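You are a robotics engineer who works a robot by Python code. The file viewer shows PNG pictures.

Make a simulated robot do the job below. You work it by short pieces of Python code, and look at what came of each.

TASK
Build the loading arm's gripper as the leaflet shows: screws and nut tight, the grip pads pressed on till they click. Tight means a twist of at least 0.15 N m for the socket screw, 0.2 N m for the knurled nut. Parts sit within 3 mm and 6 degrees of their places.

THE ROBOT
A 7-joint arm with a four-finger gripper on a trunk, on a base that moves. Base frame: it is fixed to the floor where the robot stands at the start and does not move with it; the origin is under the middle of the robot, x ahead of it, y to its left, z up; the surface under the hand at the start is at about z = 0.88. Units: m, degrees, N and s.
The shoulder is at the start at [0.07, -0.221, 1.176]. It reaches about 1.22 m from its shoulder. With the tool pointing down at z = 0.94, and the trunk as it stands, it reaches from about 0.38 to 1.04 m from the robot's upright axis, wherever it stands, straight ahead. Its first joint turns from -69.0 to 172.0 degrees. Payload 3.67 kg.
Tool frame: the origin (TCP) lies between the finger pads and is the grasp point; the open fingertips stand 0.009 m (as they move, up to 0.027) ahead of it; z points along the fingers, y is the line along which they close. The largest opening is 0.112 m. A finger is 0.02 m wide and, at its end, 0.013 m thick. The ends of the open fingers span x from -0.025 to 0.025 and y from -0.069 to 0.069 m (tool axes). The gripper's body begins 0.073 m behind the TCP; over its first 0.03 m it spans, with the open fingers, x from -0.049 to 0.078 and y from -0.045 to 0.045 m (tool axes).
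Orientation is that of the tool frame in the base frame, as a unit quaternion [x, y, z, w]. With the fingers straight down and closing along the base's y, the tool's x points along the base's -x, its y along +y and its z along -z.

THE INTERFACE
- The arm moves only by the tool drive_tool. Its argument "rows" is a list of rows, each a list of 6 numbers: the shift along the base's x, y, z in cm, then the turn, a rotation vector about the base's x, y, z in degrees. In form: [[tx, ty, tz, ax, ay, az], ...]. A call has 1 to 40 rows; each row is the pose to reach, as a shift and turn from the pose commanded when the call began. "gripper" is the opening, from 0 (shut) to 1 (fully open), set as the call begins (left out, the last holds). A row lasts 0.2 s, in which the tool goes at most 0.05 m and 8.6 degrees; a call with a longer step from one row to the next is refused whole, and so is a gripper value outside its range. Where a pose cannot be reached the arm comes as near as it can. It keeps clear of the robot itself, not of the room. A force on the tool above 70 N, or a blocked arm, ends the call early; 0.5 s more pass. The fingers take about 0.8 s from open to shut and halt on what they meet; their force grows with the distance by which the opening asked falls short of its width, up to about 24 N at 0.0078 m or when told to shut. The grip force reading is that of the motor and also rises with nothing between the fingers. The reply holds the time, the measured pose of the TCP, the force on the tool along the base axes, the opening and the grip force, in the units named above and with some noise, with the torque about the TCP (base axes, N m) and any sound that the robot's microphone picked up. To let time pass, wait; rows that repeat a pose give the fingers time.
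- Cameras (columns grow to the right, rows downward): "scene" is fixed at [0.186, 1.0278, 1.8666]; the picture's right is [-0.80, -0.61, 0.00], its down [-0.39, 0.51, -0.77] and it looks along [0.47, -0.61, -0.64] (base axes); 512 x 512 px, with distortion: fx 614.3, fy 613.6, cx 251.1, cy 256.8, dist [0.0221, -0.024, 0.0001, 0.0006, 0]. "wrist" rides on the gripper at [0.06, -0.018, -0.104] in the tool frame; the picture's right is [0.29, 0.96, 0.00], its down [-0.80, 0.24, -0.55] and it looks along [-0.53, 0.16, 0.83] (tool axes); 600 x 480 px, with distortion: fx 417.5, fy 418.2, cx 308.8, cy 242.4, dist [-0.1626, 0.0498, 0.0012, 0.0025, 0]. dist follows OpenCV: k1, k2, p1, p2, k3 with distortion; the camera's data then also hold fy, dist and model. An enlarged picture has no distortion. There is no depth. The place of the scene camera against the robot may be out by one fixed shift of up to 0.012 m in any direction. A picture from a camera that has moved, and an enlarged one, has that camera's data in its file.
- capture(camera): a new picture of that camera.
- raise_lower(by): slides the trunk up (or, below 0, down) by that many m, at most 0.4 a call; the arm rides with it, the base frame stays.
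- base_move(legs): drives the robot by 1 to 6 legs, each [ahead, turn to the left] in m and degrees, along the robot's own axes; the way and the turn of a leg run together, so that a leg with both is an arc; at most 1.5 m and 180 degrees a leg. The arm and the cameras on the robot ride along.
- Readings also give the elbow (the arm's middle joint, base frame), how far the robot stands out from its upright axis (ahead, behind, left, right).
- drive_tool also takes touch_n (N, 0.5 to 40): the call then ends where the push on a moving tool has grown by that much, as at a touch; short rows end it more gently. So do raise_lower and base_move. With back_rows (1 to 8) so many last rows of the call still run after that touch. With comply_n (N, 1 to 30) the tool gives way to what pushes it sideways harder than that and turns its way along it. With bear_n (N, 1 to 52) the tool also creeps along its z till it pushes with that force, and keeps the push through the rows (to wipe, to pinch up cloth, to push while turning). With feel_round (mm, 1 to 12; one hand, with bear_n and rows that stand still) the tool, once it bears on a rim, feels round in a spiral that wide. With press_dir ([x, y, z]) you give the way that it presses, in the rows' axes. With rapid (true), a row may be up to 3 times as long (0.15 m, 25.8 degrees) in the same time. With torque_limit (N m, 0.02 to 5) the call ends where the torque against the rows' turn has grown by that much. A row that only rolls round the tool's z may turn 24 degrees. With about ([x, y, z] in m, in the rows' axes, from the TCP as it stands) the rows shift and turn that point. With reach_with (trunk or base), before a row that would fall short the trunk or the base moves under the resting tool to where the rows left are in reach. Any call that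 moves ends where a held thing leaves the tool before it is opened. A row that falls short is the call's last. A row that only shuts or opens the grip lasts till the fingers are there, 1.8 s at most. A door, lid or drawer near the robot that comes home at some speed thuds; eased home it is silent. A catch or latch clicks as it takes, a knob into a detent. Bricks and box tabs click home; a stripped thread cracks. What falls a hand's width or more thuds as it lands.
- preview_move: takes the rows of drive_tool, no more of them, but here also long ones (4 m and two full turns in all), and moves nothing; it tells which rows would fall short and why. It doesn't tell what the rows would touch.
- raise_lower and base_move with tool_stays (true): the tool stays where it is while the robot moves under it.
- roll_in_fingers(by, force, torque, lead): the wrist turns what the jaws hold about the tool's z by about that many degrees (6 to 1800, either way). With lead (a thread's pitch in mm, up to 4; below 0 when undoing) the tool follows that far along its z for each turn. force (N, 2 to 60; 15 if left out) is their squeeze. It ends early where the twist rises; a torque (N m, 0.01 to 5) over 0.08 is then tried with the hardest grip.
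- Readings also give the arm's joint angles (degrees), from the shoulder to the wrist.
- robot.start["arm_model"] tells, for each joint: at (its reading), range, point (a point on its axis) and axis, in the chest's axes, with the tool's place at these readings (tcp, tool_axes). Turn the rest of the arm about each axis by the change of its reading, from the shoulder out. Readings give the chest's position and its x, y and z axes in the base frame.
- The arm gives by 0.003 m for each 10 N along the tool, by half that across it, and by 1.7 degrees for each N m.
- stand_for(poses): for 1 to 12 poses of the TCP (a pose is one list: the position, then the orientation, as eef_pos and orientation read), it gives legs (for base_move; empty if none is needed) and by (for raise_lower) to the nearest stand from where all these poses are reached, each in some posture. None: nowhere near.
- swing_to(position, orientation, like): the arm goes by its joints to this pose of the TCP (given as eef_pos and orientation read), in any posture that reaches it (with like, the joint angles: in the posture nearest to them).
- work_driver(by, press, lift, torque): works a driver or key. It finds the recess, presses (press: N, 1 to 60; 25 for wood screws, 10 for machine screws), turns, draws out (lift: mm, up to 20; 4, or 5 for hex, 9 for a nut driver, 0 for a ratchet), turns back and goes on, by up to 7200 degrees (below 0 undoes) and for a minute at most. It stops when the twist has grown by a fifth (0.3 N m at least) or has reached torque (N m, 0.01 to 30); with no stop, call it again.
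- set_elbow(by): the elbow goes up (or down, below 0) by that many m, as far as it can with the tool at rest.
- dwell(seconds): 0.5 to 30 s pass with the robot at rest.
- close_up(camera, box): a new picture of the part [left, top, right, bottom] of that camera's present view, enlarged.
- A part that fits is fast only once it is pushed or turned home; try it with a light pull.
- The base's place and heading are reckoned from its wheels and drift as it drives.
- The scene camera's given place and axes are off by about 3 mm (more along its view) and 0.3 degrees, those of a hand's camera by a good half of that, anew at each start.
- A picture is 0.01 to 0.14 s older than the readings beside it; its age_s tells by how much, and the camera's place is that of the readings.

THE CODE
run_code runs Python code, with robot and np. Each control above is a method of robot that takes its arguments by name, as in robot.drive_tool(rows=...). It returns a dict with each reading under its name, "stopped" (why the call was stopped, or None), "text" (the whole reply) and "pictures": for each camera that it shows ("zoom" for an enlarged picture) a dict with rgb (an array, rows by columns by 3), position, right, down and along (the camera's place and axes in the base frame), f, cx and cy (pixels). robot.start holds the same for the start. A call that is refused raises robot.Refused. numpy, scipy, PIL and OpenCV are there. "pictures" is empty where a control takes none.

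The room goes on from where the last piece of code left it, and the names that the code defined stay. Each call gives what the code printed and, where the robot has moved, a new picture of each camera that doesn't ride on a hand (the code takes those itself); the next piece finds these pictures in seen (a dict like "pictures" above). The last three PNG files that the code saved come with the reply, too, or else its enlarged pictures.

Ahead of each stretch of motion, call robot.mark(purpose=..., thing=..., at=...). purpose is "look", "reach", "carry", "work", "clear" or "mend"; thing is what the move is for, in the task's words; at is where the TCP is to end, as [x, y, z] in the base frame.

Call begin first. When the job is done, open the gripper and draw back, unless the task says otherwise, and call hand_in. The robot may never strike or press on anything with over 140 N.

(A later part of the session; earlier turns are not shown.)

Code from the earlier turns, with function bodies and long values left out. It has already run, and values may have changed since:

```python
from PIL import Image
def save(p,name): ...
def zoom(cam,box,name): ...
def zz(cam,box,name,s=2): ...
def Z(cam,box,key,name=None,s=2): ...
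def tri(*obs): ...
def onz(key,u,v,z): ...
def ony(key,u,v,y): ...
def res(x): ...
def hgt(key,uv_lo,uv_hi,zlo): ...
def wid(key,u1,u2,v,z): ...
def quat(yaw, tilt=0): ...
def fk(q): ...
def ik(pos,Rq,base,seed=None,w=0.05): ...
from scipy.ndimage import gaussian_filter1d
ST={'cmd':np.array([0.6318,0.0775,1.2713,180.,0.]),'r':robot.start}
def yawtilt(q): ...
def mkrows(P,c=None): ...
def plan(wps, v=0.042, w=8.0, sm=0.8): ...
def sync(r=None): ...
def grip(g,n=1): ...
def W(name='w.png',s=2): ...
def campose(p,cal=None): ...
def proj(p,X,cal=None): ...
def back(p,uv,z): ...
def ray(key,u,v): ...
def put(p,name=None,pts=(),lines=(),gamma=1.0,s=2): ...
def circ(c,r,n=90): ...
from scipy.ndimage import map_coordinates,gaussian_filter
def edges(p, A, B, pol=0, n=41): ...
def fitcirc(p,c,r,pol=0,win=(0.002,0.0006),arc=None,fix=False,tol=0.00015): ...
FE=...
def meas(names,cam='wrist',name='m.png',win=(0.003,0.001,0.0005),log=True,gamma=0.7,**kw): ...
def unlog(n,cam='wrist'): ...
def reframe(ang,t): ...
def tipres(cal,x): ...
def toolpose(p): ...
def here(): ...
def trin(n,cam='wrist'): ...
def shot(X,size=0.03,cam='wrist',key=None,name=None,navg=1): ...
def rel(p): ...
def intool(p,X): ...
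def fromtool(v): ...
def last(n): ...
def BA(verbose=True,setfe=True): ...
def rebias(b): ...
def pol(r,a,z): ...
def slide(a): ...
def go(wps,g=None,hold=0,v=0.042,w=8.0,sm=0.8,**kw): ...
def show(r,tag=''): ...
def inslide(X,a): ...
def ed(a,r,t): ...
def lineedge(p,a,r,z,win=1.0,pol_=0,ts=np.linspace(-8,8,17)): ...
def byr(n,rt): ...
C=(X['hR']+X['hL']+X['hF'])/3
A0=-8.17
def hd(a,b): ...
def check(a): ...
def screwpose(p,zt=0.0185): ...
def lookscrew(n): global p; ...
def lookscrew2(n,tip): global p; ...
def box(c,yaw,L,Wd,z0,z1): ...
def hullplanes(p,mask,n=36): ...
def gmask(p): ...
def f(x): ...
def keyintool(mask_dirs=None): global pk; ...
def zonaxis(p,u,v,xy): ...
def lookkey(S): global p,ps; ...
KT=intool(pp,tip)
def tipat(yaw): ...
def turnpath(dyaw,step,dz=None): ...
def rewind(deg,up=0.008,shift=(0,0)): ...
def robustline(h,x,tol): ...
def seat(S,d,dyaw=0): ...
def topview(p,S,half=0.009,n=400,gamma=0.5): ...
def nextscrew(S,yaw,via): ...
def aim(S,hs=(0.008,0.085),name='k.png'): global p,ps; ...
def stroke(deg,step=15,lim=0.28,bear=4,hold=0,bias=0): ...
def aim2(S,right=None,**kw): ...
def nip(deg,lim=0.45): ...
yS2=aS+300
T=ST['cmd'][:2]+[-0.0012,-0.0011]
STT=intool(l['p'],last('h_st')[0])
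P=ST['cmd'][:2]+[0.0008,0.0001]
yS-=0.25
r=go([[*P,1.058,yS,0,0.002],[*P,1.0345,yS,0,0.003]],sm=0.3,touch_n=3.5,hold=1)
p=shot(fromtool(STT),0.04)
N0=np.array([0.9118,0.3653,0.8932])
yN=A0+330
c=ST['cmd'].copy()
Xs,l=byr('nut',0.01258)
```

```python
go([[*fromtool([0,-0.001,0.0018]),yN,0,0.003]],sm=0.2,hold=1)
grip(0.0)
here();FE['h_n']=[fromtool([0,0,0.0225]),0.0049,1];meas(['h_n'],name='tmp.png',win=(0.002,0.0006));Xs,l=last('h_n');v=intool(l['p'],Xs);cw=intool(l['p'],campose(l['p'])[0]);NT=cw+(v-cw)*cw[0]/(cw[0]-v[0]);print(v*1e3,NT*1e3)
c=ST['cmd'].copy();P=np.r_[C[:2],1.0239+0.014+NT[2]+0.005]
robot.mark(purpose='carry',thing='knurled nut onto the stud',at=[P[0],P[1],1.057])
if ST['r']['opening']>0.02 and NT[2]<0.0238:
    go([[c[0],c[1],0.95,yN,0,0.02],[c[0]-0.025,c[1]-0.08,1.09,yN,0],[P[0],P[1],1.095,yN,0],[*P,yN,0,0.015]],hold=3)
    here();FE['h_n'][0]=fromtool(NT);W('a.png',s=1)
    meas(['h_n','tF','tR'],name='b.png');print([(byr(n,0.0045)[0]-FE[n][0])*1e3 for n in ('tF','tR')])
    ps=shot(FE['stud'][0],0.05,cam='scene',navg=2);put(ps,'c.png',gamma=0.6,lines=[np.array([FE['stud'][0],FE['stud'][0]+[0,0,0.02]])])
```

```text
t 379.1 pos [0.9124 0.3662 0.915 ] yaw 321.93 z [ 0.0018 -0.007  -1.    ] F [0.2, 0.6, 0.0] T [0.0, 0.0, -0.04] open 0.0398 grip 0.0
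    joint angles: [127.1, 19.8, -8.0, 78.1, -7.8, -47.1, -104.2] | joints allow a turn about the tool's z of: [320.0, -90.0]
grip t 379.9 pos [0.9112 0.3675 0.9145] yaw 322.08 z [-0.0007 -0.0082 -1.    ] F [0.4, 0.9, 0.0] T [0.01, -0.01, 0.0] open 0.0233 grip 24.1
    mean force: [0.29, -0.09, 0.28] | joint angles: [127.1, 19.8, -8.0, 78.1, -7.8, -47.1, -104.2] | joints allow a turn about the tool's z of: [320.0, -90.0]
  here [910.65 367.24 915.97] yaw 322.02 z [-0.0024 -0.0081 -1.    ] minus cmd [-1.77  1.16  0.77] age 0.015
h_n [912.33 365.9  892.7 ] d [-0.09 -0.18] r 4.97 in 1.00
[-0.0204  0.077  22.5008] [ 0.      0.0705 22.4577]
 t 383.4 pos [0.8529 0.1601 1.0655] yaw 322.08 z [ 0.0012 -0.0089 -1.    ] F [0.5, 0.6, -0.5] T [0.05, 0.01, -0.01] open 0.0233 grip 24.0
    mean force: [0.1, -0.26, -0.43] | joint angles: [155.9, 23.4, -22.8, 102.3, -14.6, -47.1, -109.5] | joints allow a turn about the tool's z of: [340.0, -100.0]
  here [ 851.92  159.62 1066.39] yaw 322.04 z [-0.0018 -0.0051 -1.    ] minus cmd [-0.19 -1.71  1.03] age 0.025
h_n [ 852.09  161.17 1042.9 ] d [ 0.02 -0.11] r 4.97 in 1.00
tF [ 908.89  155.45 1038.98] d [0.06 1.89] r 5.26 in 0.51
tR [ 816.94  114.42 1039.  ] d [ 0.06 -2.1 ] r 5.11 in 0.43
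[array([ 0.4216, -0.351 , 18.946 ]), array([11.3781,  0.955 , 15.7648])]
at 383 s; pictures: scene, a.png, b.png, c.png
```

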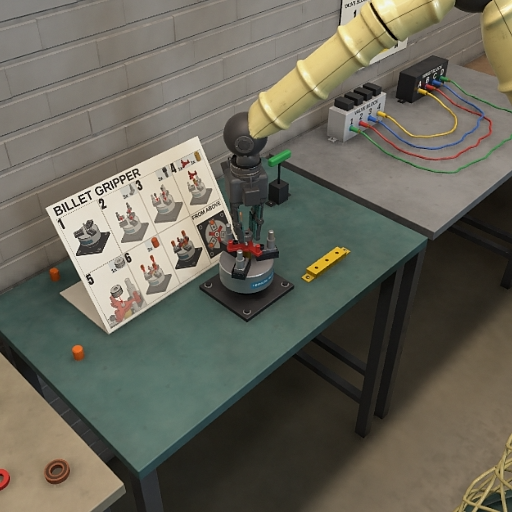

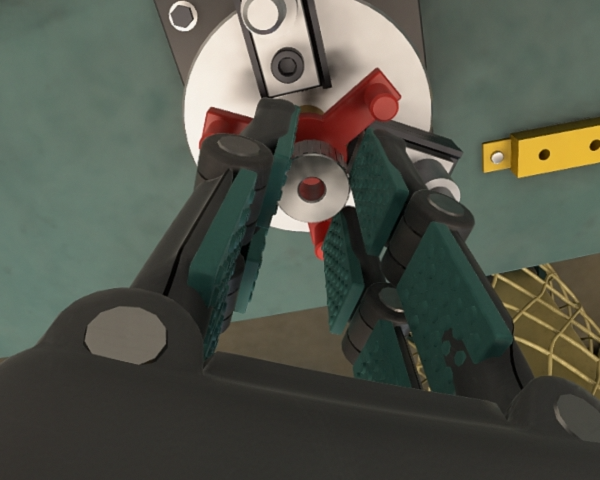

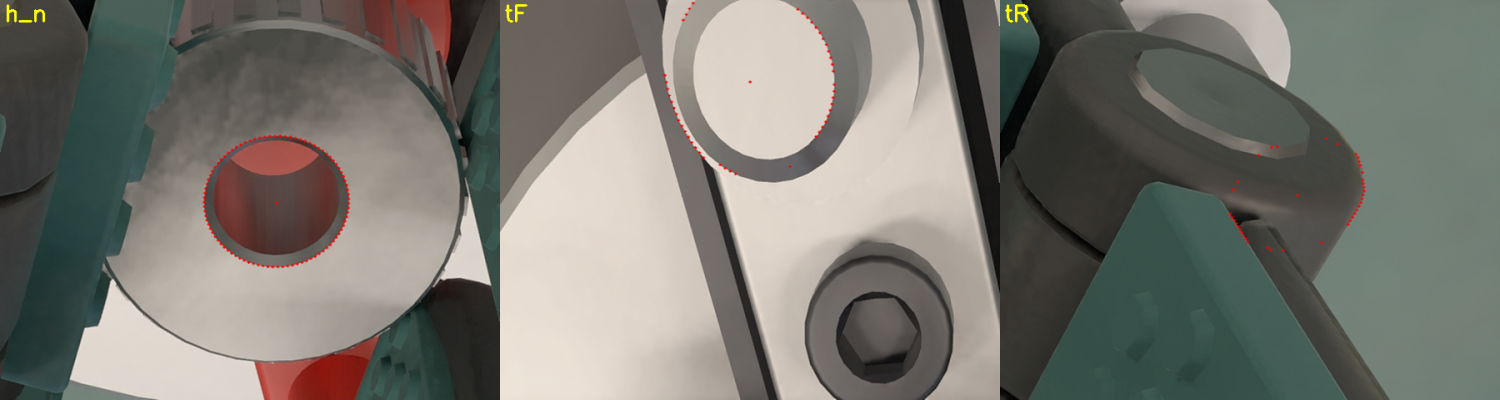

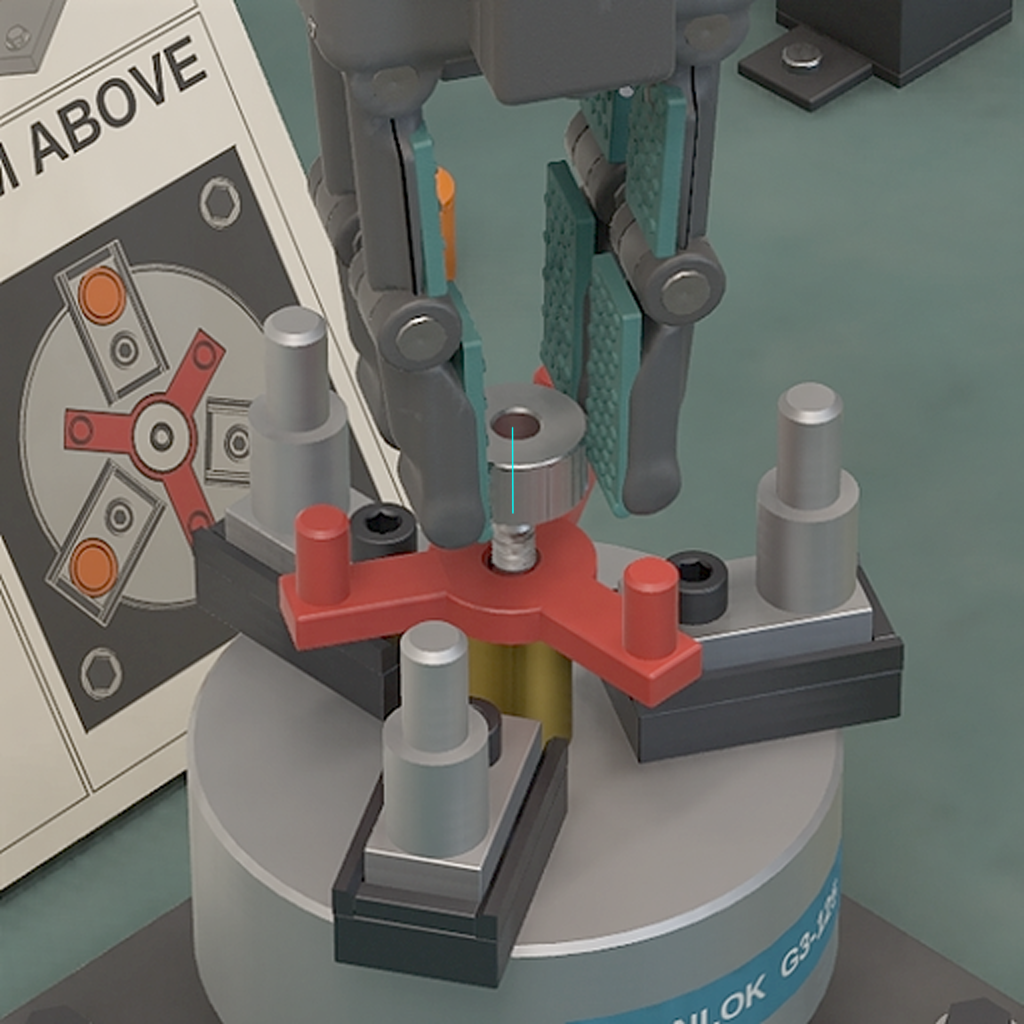

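```python
unlog('tF');unlog('tR');meas(['sF'],name='tmp.png',win=(0.002,0.001,0.0005));o=FE['sF'][0]-last('sF')[0];nut_w=last('h_n')[0]+o;nut_s=onz(ps,515,425,1.0435);print(nut_w*1e3,nut_s*1e3,C*1e3)
d=(C-(nut_w+nut_s)/2)[:2]-[0,0.0001];print(d*1e3)
P=ST['cmd'][:2]+d*0.85
Q=plan([[*P,1.0635,yN,0,0.001],[*P,1.0515,yN,0,0.002]],sm=0.3);rows=np.array(mkrows(Q));rows[:,3]+=0.35
r=show(robot.drive_tool(rows=rows.tolist(),touch_n=4));ST['cmd']=Q[-1].copy()
if r['stopped']: ST['cmd'][2]=r['eef_pos'][2]
here();ps=shot(FE['stud'][0],0.05,cam='scene',navg=2);put(ps,'c.png',gamma=0.6)
p=shot(fromtool(NT),0.05);put(p,'b.png',gamma=0.7,s=1);
```

```text
sF [ 886.56  157.59 1002.6 ] d [-0.2   1.23] r 3.73 in 1.00
[ 852.2833  159.9345 1042.9   ] [ 852.4633  160.1501 1043.5   ] [852.1088 161.3295 982.7642]
[-0.2645  1.1872]
 t 385.6 pos [0.8518 0.1615 1.0594] yaw 321.93 z [ 0.0025  0.0012 -1.    ] F [0.1, -2.2, -0.3] T [-0.03, 0.01, -0.01] open 0.0233 grip 23.8
    joint angles: [155.6, 23.9, -22.5, 102.6, -14.6, -46.0, -109.4] | joints allow a turn about the tool's z of: [340.0, -100.0] | stopped in row 8: the force on the tool changed by as much as was asked; the commanded pose now lies on the row's line, as far along as the tool got
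  here [ 852.91  161.96 1058.65] yaw 322.06 z [ 0.0021  0.0031 -1.    ] minus cmd [ 1.03 -0.38 -0.75] age 0.035
at 386 s; pictures: scene, tmp.png, c.png, b.png
```

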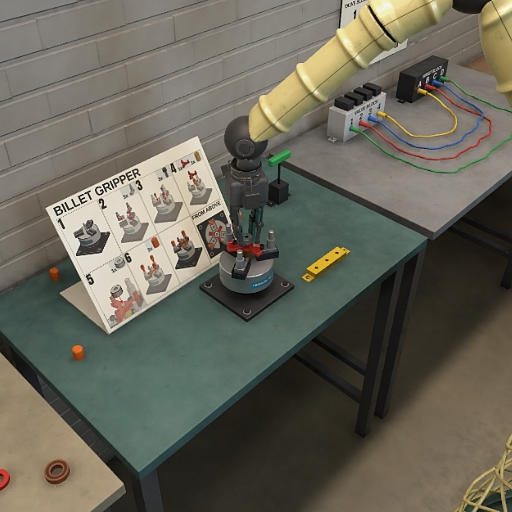

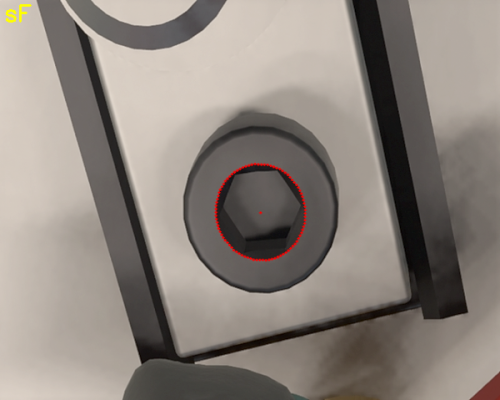

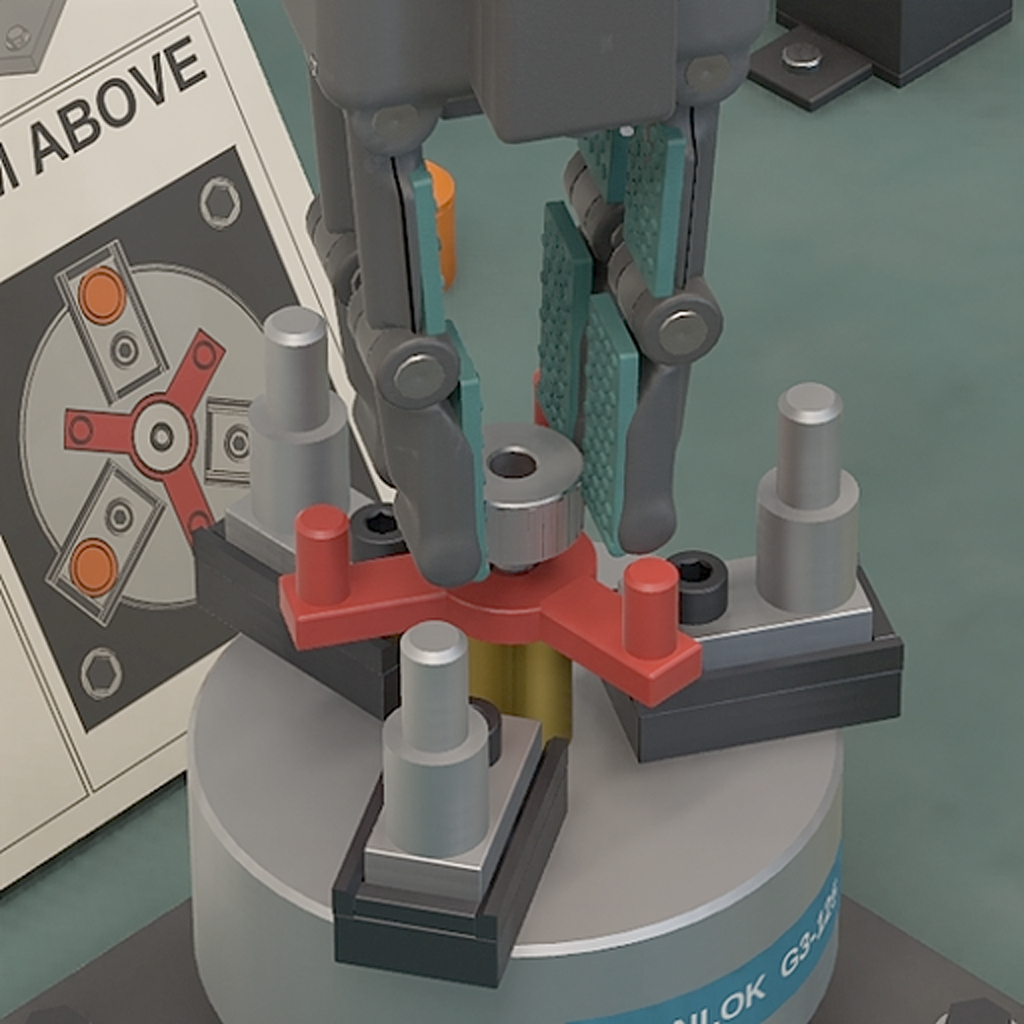

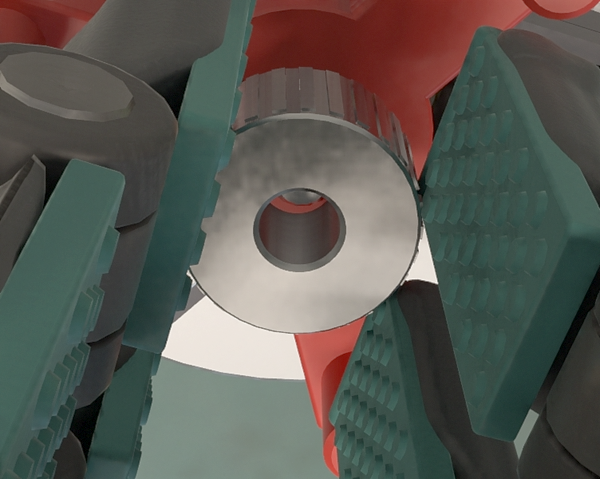

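```python
KEYT=KT.copy();KT=np.array([0,0,0.0225])
ST['cmd'][1]-=0.0
def nutz(name=None):
    global ps
    ps=shot(FE['stud'][0],0.05,cam='scene',navg=3)
    im=put(ps,None,gamma=0.6,lines=[circ(FE['q%d'%i][0]+[0,0,0.001],0.004) for i in range(3)]+[circ(np.r_[C[:2],ST['nz']],0.005)])
    if name: Image.fromarray(im[300:760,250:790]).save(name)
print(zonaxis(ps,512,462,C))
robot.mark(purpose='work',thing='knurled nut, run down the stud',at=[C[0],C[1],1.052])
r=stroke(300,step=12,lim=0.15,bear=3);here();ST['nz']=1.0347;nutz('a.png')
```

```text
[0.8522 0.1614 1.0358]
stroke t 391.2 pos [0.8524 0.1619 1.0534] yaw 21.90 z [ 0.0027 -0.0035 -1.    ] F [0.1, -4.2, 2.1] T [-0.13, 0.01, 0.01] open 0.0233 grip 23.8
    joint angles: [121.3, -12.2, -65.9, 102.6, 61.7, -69.1, 132.9] | joints allow a turn about the tool's z of: [40.0, -360.0]
  here [ 852.68  161.26 1054.64] yaw 21.76 z [ 0.0006 -0.0019 -1.    ] minus cmd [ 0.8  -1.08  1.87] age 0.035
at 391 s; pictures: scene, a.png
```

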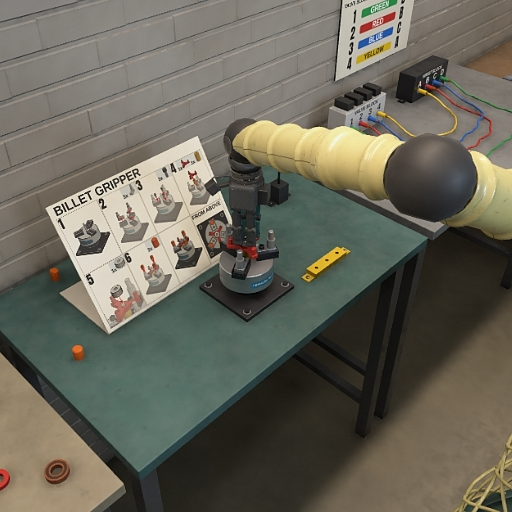

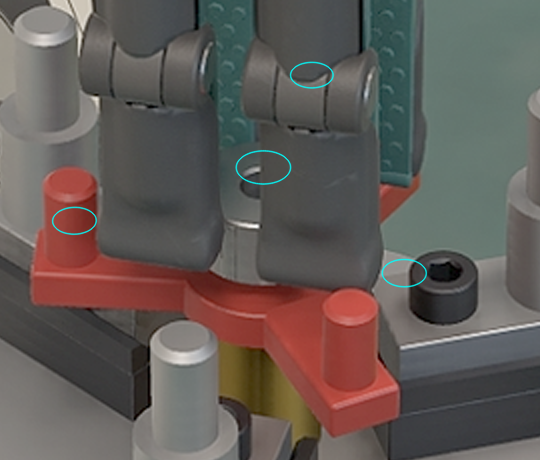

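```python
def starangle(p,uvs):
    return [round((hd(C,onz(p,*uv,1.0297))-(A0+60)+60)%120-60,1) for uv in uvs]
print(starangle(ps,[(321,483),(599,604)]))
grip(0.029);ST['cmd'][1]-=0.0002;c=ST['cmd'].copy()
go([[c[0]-0.0003,c[1]-0.0008,1.0615,c[3],0,0.006]],sm=0.2)
Q=turnpath(350,22,dz=0);r=show(robot.drive_tool(rows=mkrows(np.array(list(Q)+[Q[-1]])),gripper=0.02));ST['cmd']=Q[-1].copy()
here();ST['nz']=1.0315;nutz('a.png');W('b.png',s=1)
meas(['sF'],name='tmp.png',win=(0.003,0.001,0.0005))
```

```text
[np.float64(-18.2), np.float64(-20.9)]
grip t 392.4 pos [0.8525 0.1619 1.0529] yaw 21.90 z [ 0.0023 -0.0016 -1.    ] F [-0.6, 0.0, -0.4] T [0.01, -0.03, -0.01] open 0.0267 grip 0.0
    mean force: [-0.53, -0.63, 0.23] | joint angles: [121.4, -12.1, -65.8, 102.6, 61.7, -69.1, 132.9] | joints allow a turn about the tool's z of: [40.0, -360.0]
 t 393.3 pos [0.8511 0.1616 1.0624] yaw 21.90 z [ 0.0023 -0.0016 -1.    ] F [0.9, -0.3, -0.4] T [0.0, -0.02, 0.01] open 0.0299 grip 0.0
    joint angles: [121.9, -12.3, -66.1, 102.5, 61.1, -69.6, 133.2] | joints allow a turn about the tool's z of: [40.0, -360.0]
 t 397.4 pos [0.8512 0.1603 1.0603] yaw 11.93 z [ 0.0038  0.0024 -1.    ] F [0.0, 0.4, 0.1] T [0.01, -0.01, 0.01] open 0.0016 grip 0.1
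    joint angles: [161.5, 40.2, -10.5, 102.6, -41.6, -55.0, -138.3] | joints allow a turn about the tool's z of: [360.0, -50.0]
  here [ 852.14  160.59 1061.52] yaw 11.80 z [ 0.0005  0.0016 -1.    ] minus cmd [ 0.55 -0.75  0.02] age 0.016
sF [ 886.37  156.19 1002.6 ] d [-0.38 -0.17] r 3.75 in 1.00
at 397 s; pictures: scene, a.png, b.png, tmp.png
```

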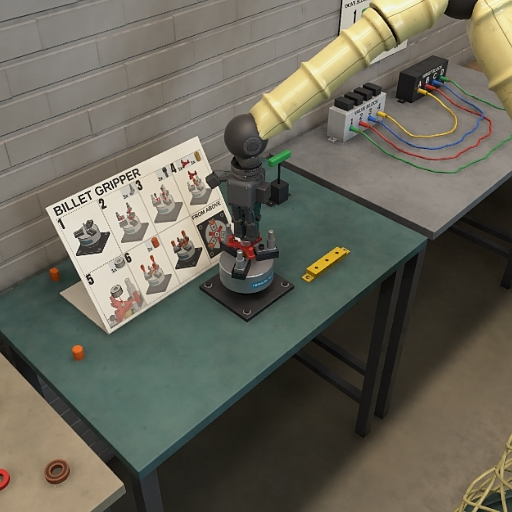

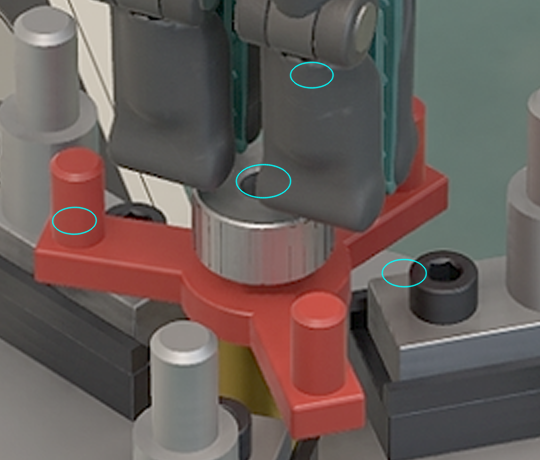

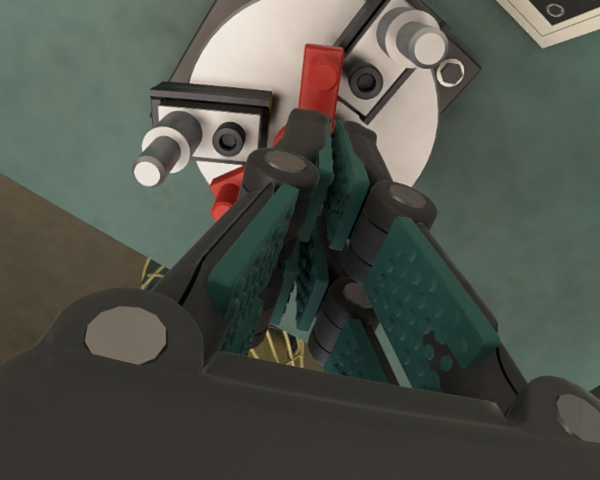

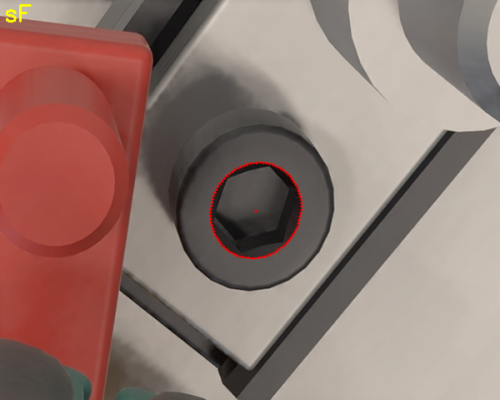

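```python
def nuth():
    global ps
    ps=shot(FE['stud'][0],0.05,cam='scene',navg=3);a=np.radians(np.linspace(100,155,23));zs=np.arange(1.0105,1.021,0.00005);im=gaussian_filter(ps['rgb'].astype(float),(0.6,0.6,0));red=(im[...,0]-im[...,1])/(im.sum(-1)+30);v=[]
    for z in zs:
        uv=proj(ps,np.c_[C[0]+0.0131*np.cos(a),C[1]+0.0131*np.sin(a),0*a+z]);v.append(map_coordinates(red,[uv[:,1],uv[:,0]],order=1).mean())
    z=zs[np.argmin(np.gradient(gaussian_filter1d(np.array(v),3)))];print('nut bottom over star %.2f mm'%((z-1.0128)*1e3));return z
nuth()
def spin(deg,step=18,bear=5):
    c=ST['cmd'].copy();r=go([[c[0],c[1],c[2]-0.009,c[3],0,0.003]],sm=0.1,touch_n=3)
    r=stroke(deg,step=step,lim=0.12,bear=bear);return r
r=spin(360);rewind(360,up=0.005);nuth();ST['nz']=1.0299;nutz('a.png')
```

```text
nut bottom over star 4.45 mm
 t 398.5 pos [0.8514 0.1616 1.0575] yaw 11.82 z [ 0.0038  0.0024 -1.    ] F [1.0, -0.4, 0.2] T [-0.01, 0.02, -0.01] open 0.0016 grip 0.0
    joint angles: [161.2, 40.2, -10.5, 102.7, -41.7, -54.7, -138.1] | joints allow a turn about the tool's z of: [360.0, -50.0] | stopped in row 3: the force on the tool changed by as much as was asked; the commanded pose now lies on the row's line, as far along as the tool got
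stroke t 404.0 pos [0.8519 0.162  1.0572] yaw 11.59 z [ 0.0018  0.0022 -1.    ] F [-1.1, -0.1, 7.1] T [-0.02, 0.09, 0.0] open 0.0016 grip 1.4
    joint angles: [123.0, -11.6, -64.4, 102.6, 60.2, -67.9, 143.7] | joints allow a turn about the tool's z of: [30.0, -360.0]
rewind t 409.2 pos [0.8515 0.1621 1.0589] yaw 12.17 z [ 0.0022 -0.0018 -1.    ] F [-0.8, -0.1, -0.1] T [-0.01, 0.01, -0.03] open 0.0016 grip 0.1
    mean force: [-0.02, -0.1, 0.17] | joint angles: [161.9, 43.5, -7.8, 102.6, -46.1, -57.5, -135.1] | joints allow a turn about the tool's z of: [360.0, -50.0]
nut bottom over star 3.50 mm
at 409 s; pictures: scene, a.png
```

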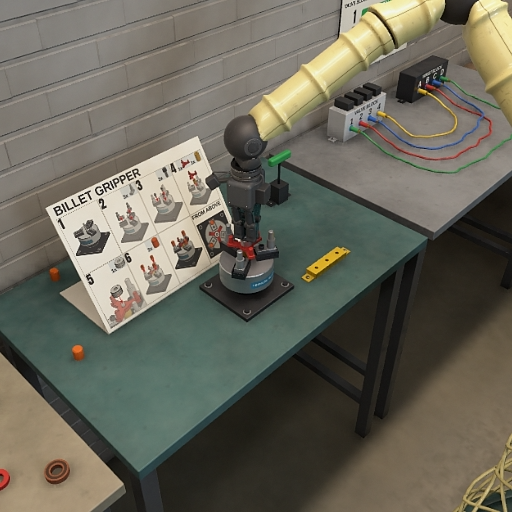

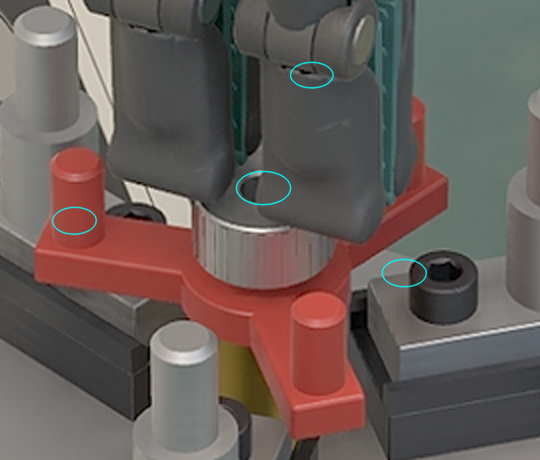

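```python
for i in range(2):
    r=spin(360)
    if r['stopped']: break
    rewind(360,up=0.007);z=nuth()
ST['nz']=z+0.014;nutz('a.png')
```

```text
t 410.4 pos [0.8519 0.1612 1.0568] yaw 12.17 z [ 0.0022 -0.0018 -1.    ] F [0.1, 0.2, -0.3] T [0.03, 0.0, 0.01] open 0.002 grip 0.1
    joint angles: [161.7, 43.6, -7.9, 102.5, -46.2, -57.3, -135.1] | joints allow a turn about the tool's z of: [360.0, -50.0] | stopped in row 3: the force on the tool changed by as much as was asked; the commanded pose now lies on the row's line, as far along as the tool got
stroke t 415.9 pos [0.8515 0.161  1.0561] yaw 11.59 z [ 0.  0. -1.] F [-1.2, 0.3, 8.0] T [0.03, 0.04, -0.02] open 0.0003 grip 1.3
    joint angles: [124.2, -10.8, -62.7, 102.5, 58.7, -66.5, 144.8] | joints allow a turn about the tool's z of: [30.0, -360.0]
rewind t 420.6 pos [0.8518 0.1624 1.0598] yaw 12.06 z [-0.0044  0.0036 -1.    ] F [-0.8, 0.4, 0.4] T [0.02, 0.0, -0.01] open 0.0016 grip 0.1
    mean force: [-0.12, -0.02, 0.22] | joint angles: [162.5, 46.0, -6.1, 102.3, -48.6, -59.6, -133.6] | joints allow a turn about the tool's z of: [360.0, -50.0]
nut bottom over star 2.55 mm
 t 421.9 pos [0.8521 0.1619 1.0564] yaw 11.93 z [-0.0046  0.0055 -1.    ] F [0.4, -0.6, -0.2] T [0.02, 0.01, -0.01] open 0.0016 grip 0.1
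    joint angles: [162.2, 46.0, -6.2, 102.4, -48.6, -59.2, -133.5] | joints allow a turn about the tool's z of: [360.0, -50.0] | stopped in row 4: the force on the tool changed by as much as was asked; the commanded pose now lies on the row's line, as far along as the tool got
stroke t 427.3 pos [0.8525 0.1622 1.0555] yaw 11.93 z [ 0.0018  0.0022 -1.    ] F [0.6, 0.0, 6.2] T [-0.11, -0.02, 0.03] open 0.0016 grip 0.1
    joint angles: [125.2, -10.3, -61.6, 102.5, 57.7, -65.5, 145.1] | joints allow a turn about the tool's z of: [30.0, -360.0]
rewind t 432.4 pos [0.8534 0.1609 1.0596] yaw 12.06 z [-0.004  -0.0004 -1.    ] F [0.4, -0.2, -0.3] T [0.01, -0.01, 0.01] open 0.0016 grip 0.0
    mean force: [-0.11, 0.08, -0.11] | joint angles: [162.4, 47.4, -4.9, 102.1, -50.3, -60.9, -132.5] | joints allow a turn about the tool's z of: [360.0, -50.0]
nut bottom over star 1.65 mm
at 432 s; pictures: scene, a.png
```

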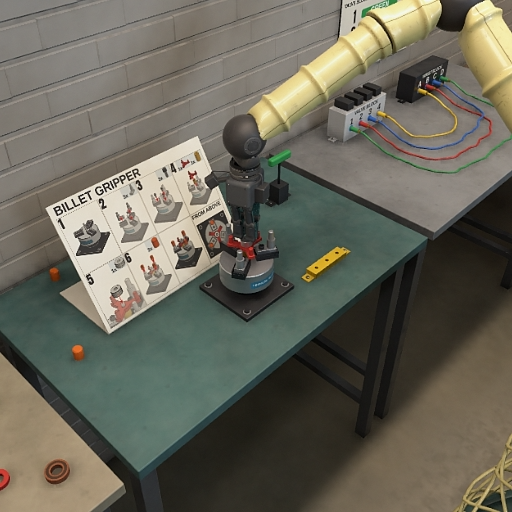

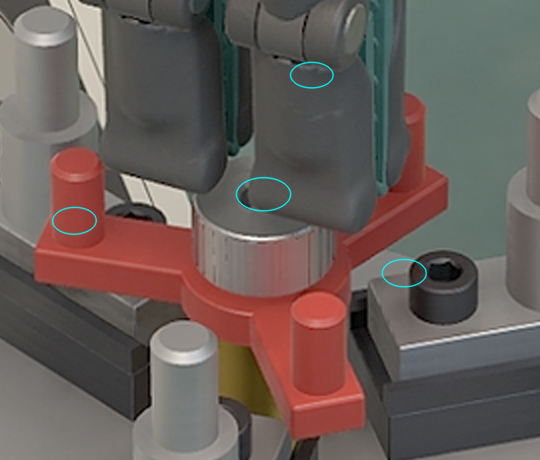

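```python
sa=starangle(ps,[(326,463),(568,606)]);print(sa);a1=A0+180+np.mean(sa);lat=36*np.sin(np.radians(A0+180-a1));print(lat)
yS=A0+360;c=ST['cmd'].copy();P1=C[:2]+ed(A0,-47,lat-0.5)
robot.mark(purpose='mend',thing='red star, turned back between the fingers',at=[*(C[:2]+ed(A0,-47,-5)),1.048])
go([[c[0],c[1],1.074,c[3],0,0.015],[*P1,1.075,yS,0,0.02]],g=0.02,sm=0.5,hold=1)
here();FE['q1c']=[pol(0.036,a1,1.0297),0.004,0];meas(['tL','q1c'],name='b.png');W('a.png',s=1)
for n in ('tL','q1c'): Xs,l=last(n);print(intool(l['p'],Xs)*1e3)
```

```text
[np.float64(-28.1), np.float64(-29.4)]
17.315595681097953
 t 433.8 pos [0.809  0.1826 1.0733] yaw 352.09 z [ 0.0021  0.0019 -1.    ] F [-0.2, 0.6, -0.9] T [-0.01, 0.01, -0.01] open 0.0197 grip 0.0
    joint angles: [163.6, 40.5, -7.0, 107.0, -44.6, -56.2, -111.7] | joints allow a turn about the tool's z of: [360.0, -70.0]
  here [ 810.67  180.45 1074.44] yaw 351.97 z [ 0.0022  0.0028 -1.    ] minus cmd [ 2.7  -4.2  -0.56] age 0.041
tL [ 828.95  216.5  1039.  ] d [-1.97  2.26] r 4.54 in 1.00
q1c [ 820.83  186.2  1029.7 ] d [-2.5   3.24] r 4.36 in 0.70
[ 16.2732 -34.3884  36.0885]
[12.4517 -3.2323 45.3231]
at 434 s; pictures: scene, b.png, a.png
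```

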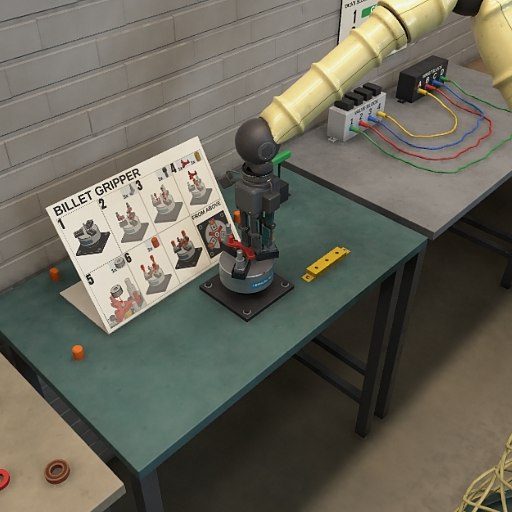

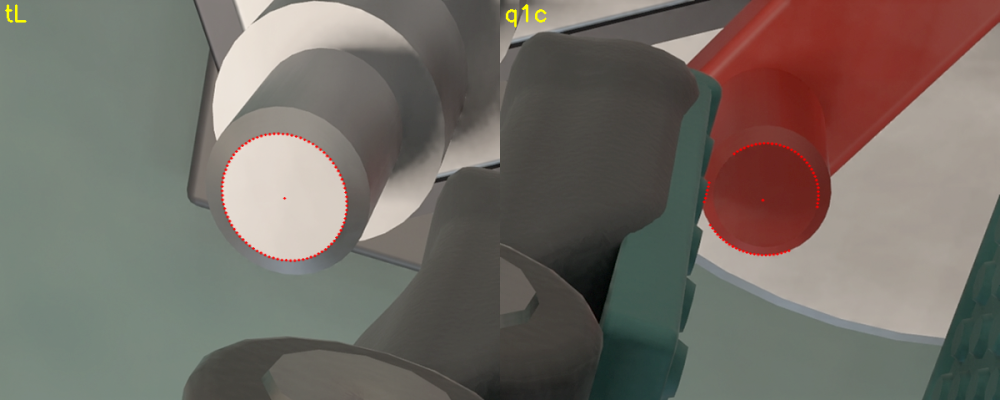

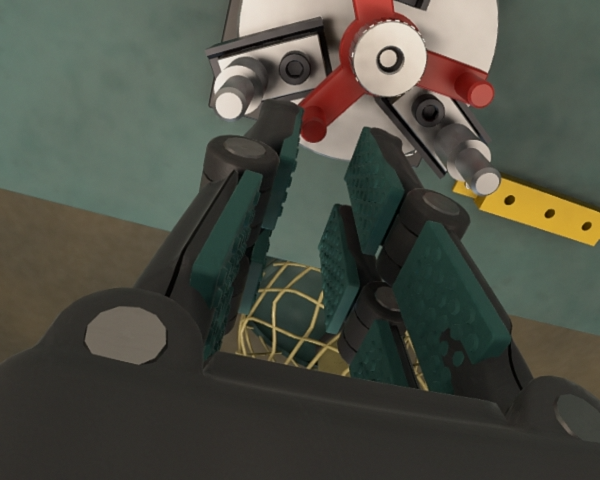

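```python
unlog('q1c');unlog('tL')
r=go([[*P1,1.049,yS,0,0.005]],sm=0.2,touch_n=4)
if not r['stopped']:
    r=go([[*(C[:2]+ed(A0,-49,-5.0)),1.049,yS,0,0.004]],sm=0.5,hold=2)
FE['q1'][0]=pol(0.036,A0+180,1.0297);FE['q2'][0]=pol(0.036,A0+300,1.0297);FE['q0'][0]=pol(0.036,A0+60,1.0297)
for i in range(3): FE['q%d'%i][2]=-1
def starw():
    here();meas(['q2','tR','tL'],name='b.png',win=(0.004,0.001,0.0004))
    a,b=last('tL')[0],last('tR')[0];k=np.linalg.norm(FE['tL'][0]-FE['tR'][0])/np.linalg.norm(a-b);cw=campose(last('tL')[1]['p'])[0];a,b=[cw+(x-cw)*k for x in (a,b)];l=last('q2')[1];q=back(l['p'],l['uv'],a[2]-0.0093)[0]
    rot=hd(a,b)-hd(FE['tL'][0],FE['tR'][0]);cc=(a+b)/2+np.r_[ed(A0+rot,28.55,0),0];ang=hd(cc,q)-rot-(A0+300);print('star angle %.1f'%ang,'r %.1f'%(np.linalg.norm((q-cc)[:2])*1e3),'centre off',(cc-np.r_[C[:2],1.039])*1e3)
    for n in ('q2','tR','tL'): unlog(n)
    return ang
ang=starw();W('a.png',s=1);
```

```text
t 435.5 pos [0.8086 0.1847 1.0492] yaw 352.09 z [ 0.0023  0.0039 -1.    ] F [0.0, -0.1, -0.8] T [0.02, 0.0, -0.01] open 0.0197 grip 0.1
    joint angles: [161.5, 40.7, -7.0, 107.6, -45.5, -53.7, -111.1] | joints allow a turn about the tool's z of: [360.0, -70.0]
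 t 437.6 pos [0.8015 0.1653 1.0491] yaw 352.09 z [ 0.0023  0.0039 -1.    ] F [0.3, -0.5, 0.0] T [0.04, 0.02, 0.02] open 0.0197 grip 0.1
    mean force: [-0.02, -0.53, 0.3] | joint angles: [164.0, 41.2, -9.3, 109.4, -46.2, -53.4, -111.4] | joints allow a turn about the tool's z of: [360.0, -70.0]
  here [ 804.13  165.06 1049.18] yaw 352.04 z [ 0.0017  0.0017 -1.    ] minus cmd [1.24 1.72 0.18] age 0.019
q2 [ 862.69  124.25 1029.7 ] d [-2.81 -3.66] r 4.01 in 1.00
tR [ 816.3   114.09 1039.  ] d [-0.59 -2.43] r 4.50 in 1.00
tL [ 830.34  211.66 1039.  ] d [-0.57 -2.58] r 4.49 in 1.00
star angle -3.9 r 36.4 centre off [-0.594  -2.5353 -0.1735]
at 438 s; pictures: scene, b.png, a.png
```

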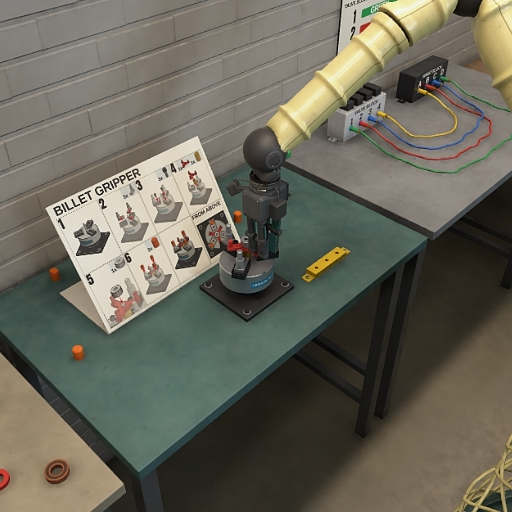

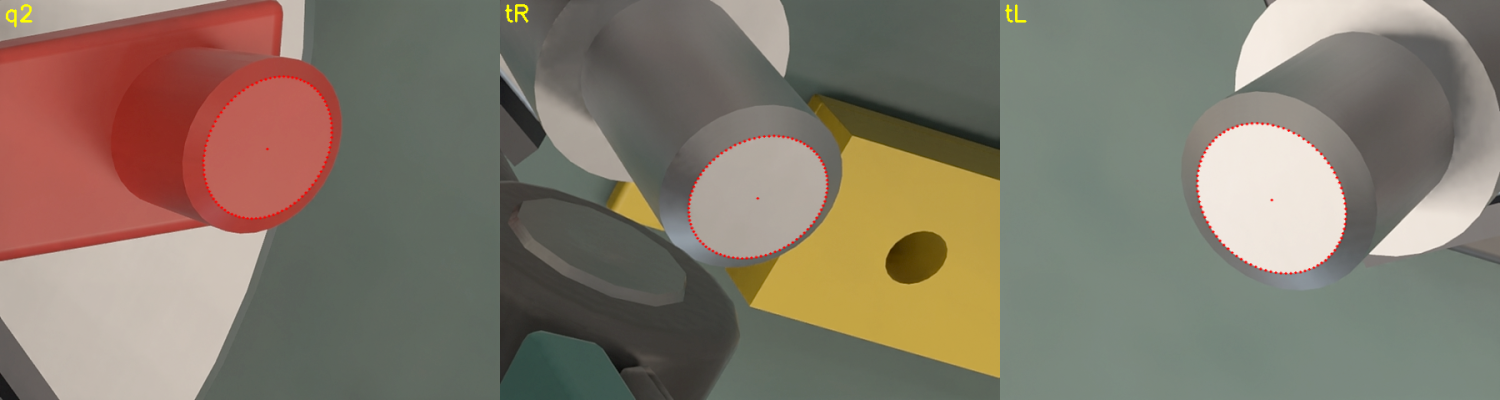

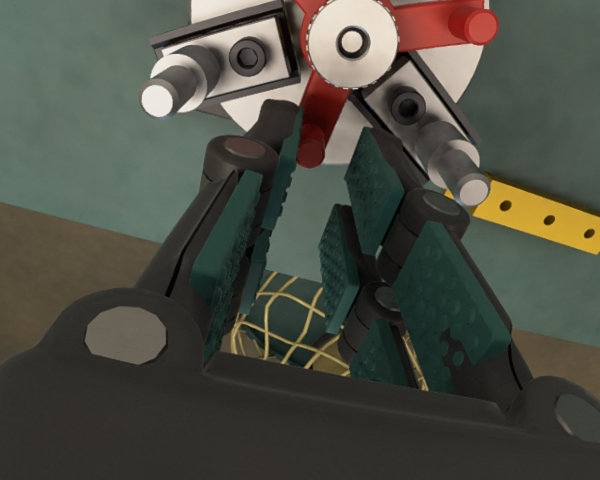

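```python
import inspect
W('w.png');starw()
p=robot.capture(camera='scene')['pictures']['scene'];Image.fromarray(p['rgb']).resize((1024,1024),Image.LANCZOS).save('s.png')
```

```text
here [ 804.13  165.06 1049.18] yaw 352.04 z [ 0.0017  0.0017 -1.    ] minus cmd [1.24 1.72 0.18] age 0.019
q2 [ 862.69  124.25 1029.7 ] d [-2.81 -3.66] r 4.01 in 1.00
tR [ 816.3   114.09 1039.  ] d [-0.59 -2.43] r 4.50 in 1.00
tL [ 830.34  211.66 1039.  ] d [-0.57 -2.58] r 4.49 in 1.00
star angle -3.9 r 36.4 centre off [-0.5939 -2.5354 -0.1735]
at 438 s; pictures: w.png, b.png, s.png
```

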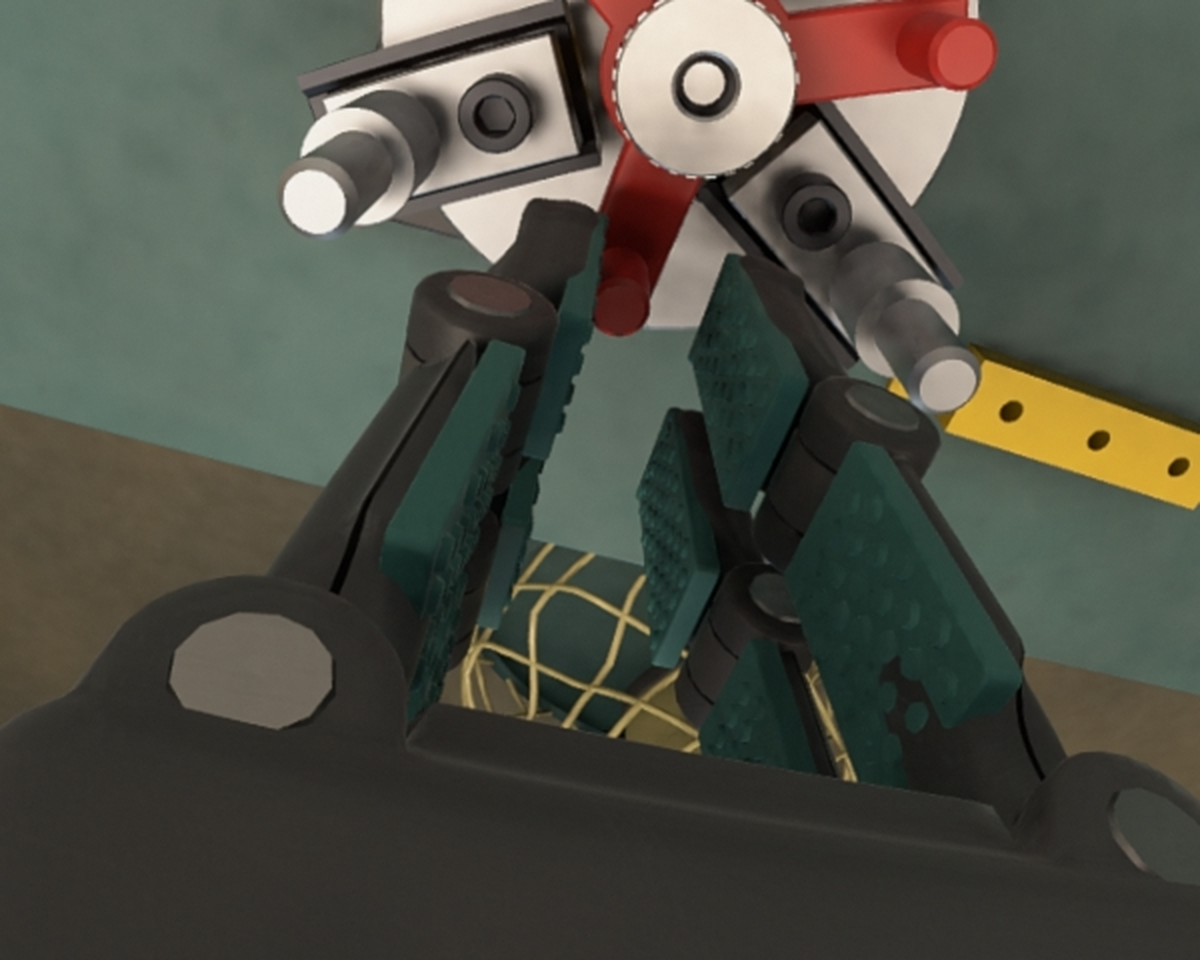

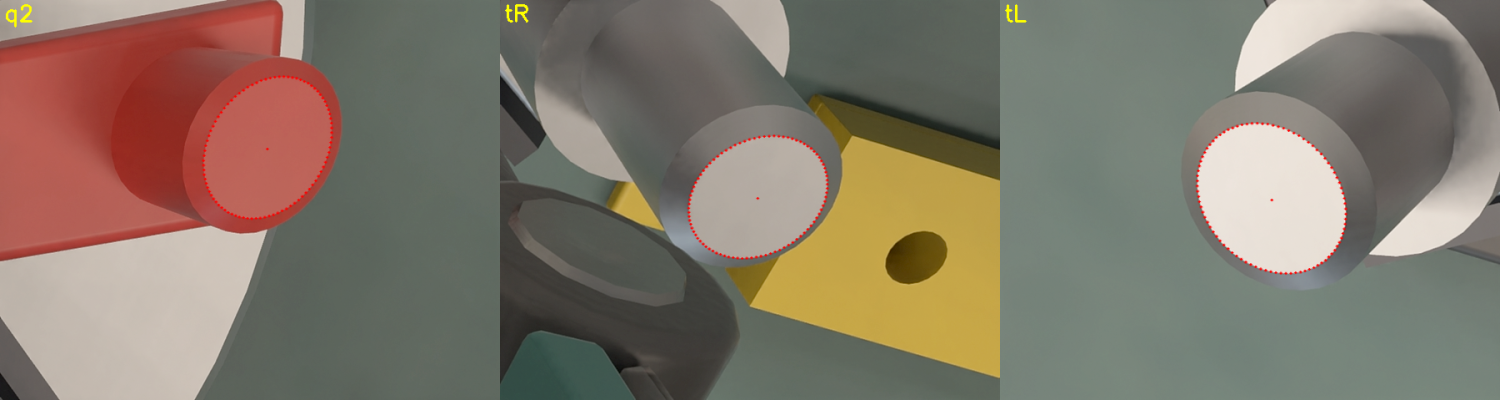

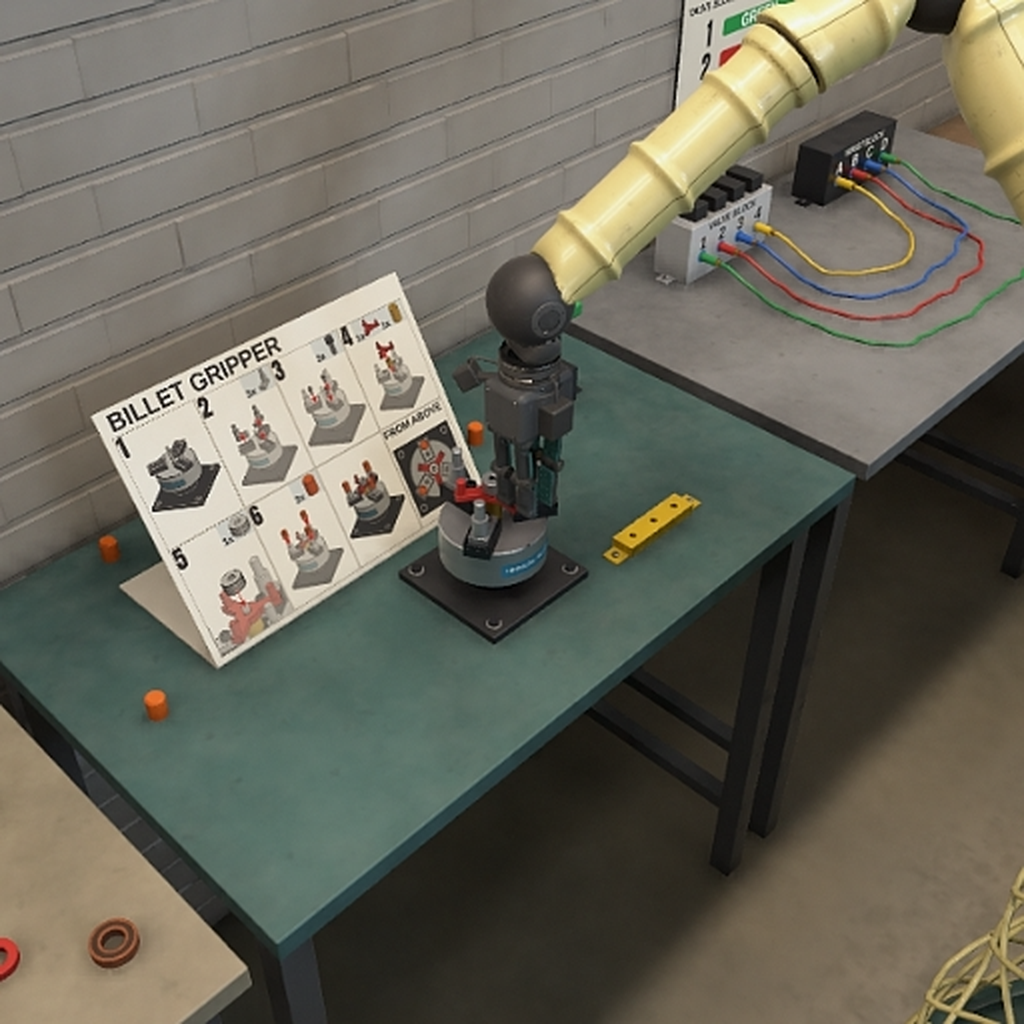

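```python
c=ST['cmd'].copy();t=c[:2]+ed(A0,0,-3.0)
robot.mark(purpose='mend',thing='red star',at=[float(t[0]),float(t[1]),float(c[2])])
go([[t[0],t[1],c[2],c[3],0,0.001]],sm=0.3,hold=1)
starw()
```

```text
t 438.9 pos [0.803  0.1608 1.0484] yaw 352.20 z [ 0.0021  0.0019 -1.    ] F [0.3, -0.3, -0.1] T [0.03, 0.01, -0.01] open 0.0197 grip 0.0
    joint angles: [164.4, 42.0, -9.4, 109.6, -47.1, -53.8, -111.0] | joints allow a turn about the tool's z of: [360.0, -70.0]
  here [ 803.45  161.56 1048.43] yaw 352.08 z [ 0.0008  0.0021 -1.    ] minus cmd [ 0.98  1.19 -0.57] age 0.039
q2 [ 865.83  126.07 1029.7 ] d [ 0.33 -1.84] r 4.02 in 0.87
tR [ 815.98  114.51 1039.  ] d [-0.9  -2.01] r 4.49 in 0.96
tL [ 829.92  212.37 1039.  ] d [-0.99 -1.87] r 4.51 in 1.00
star angle 1.7 r 36.3 centre off [-0.8393 -1.9091  0.1405]
at 439 s; pictures: scene, b.png
```

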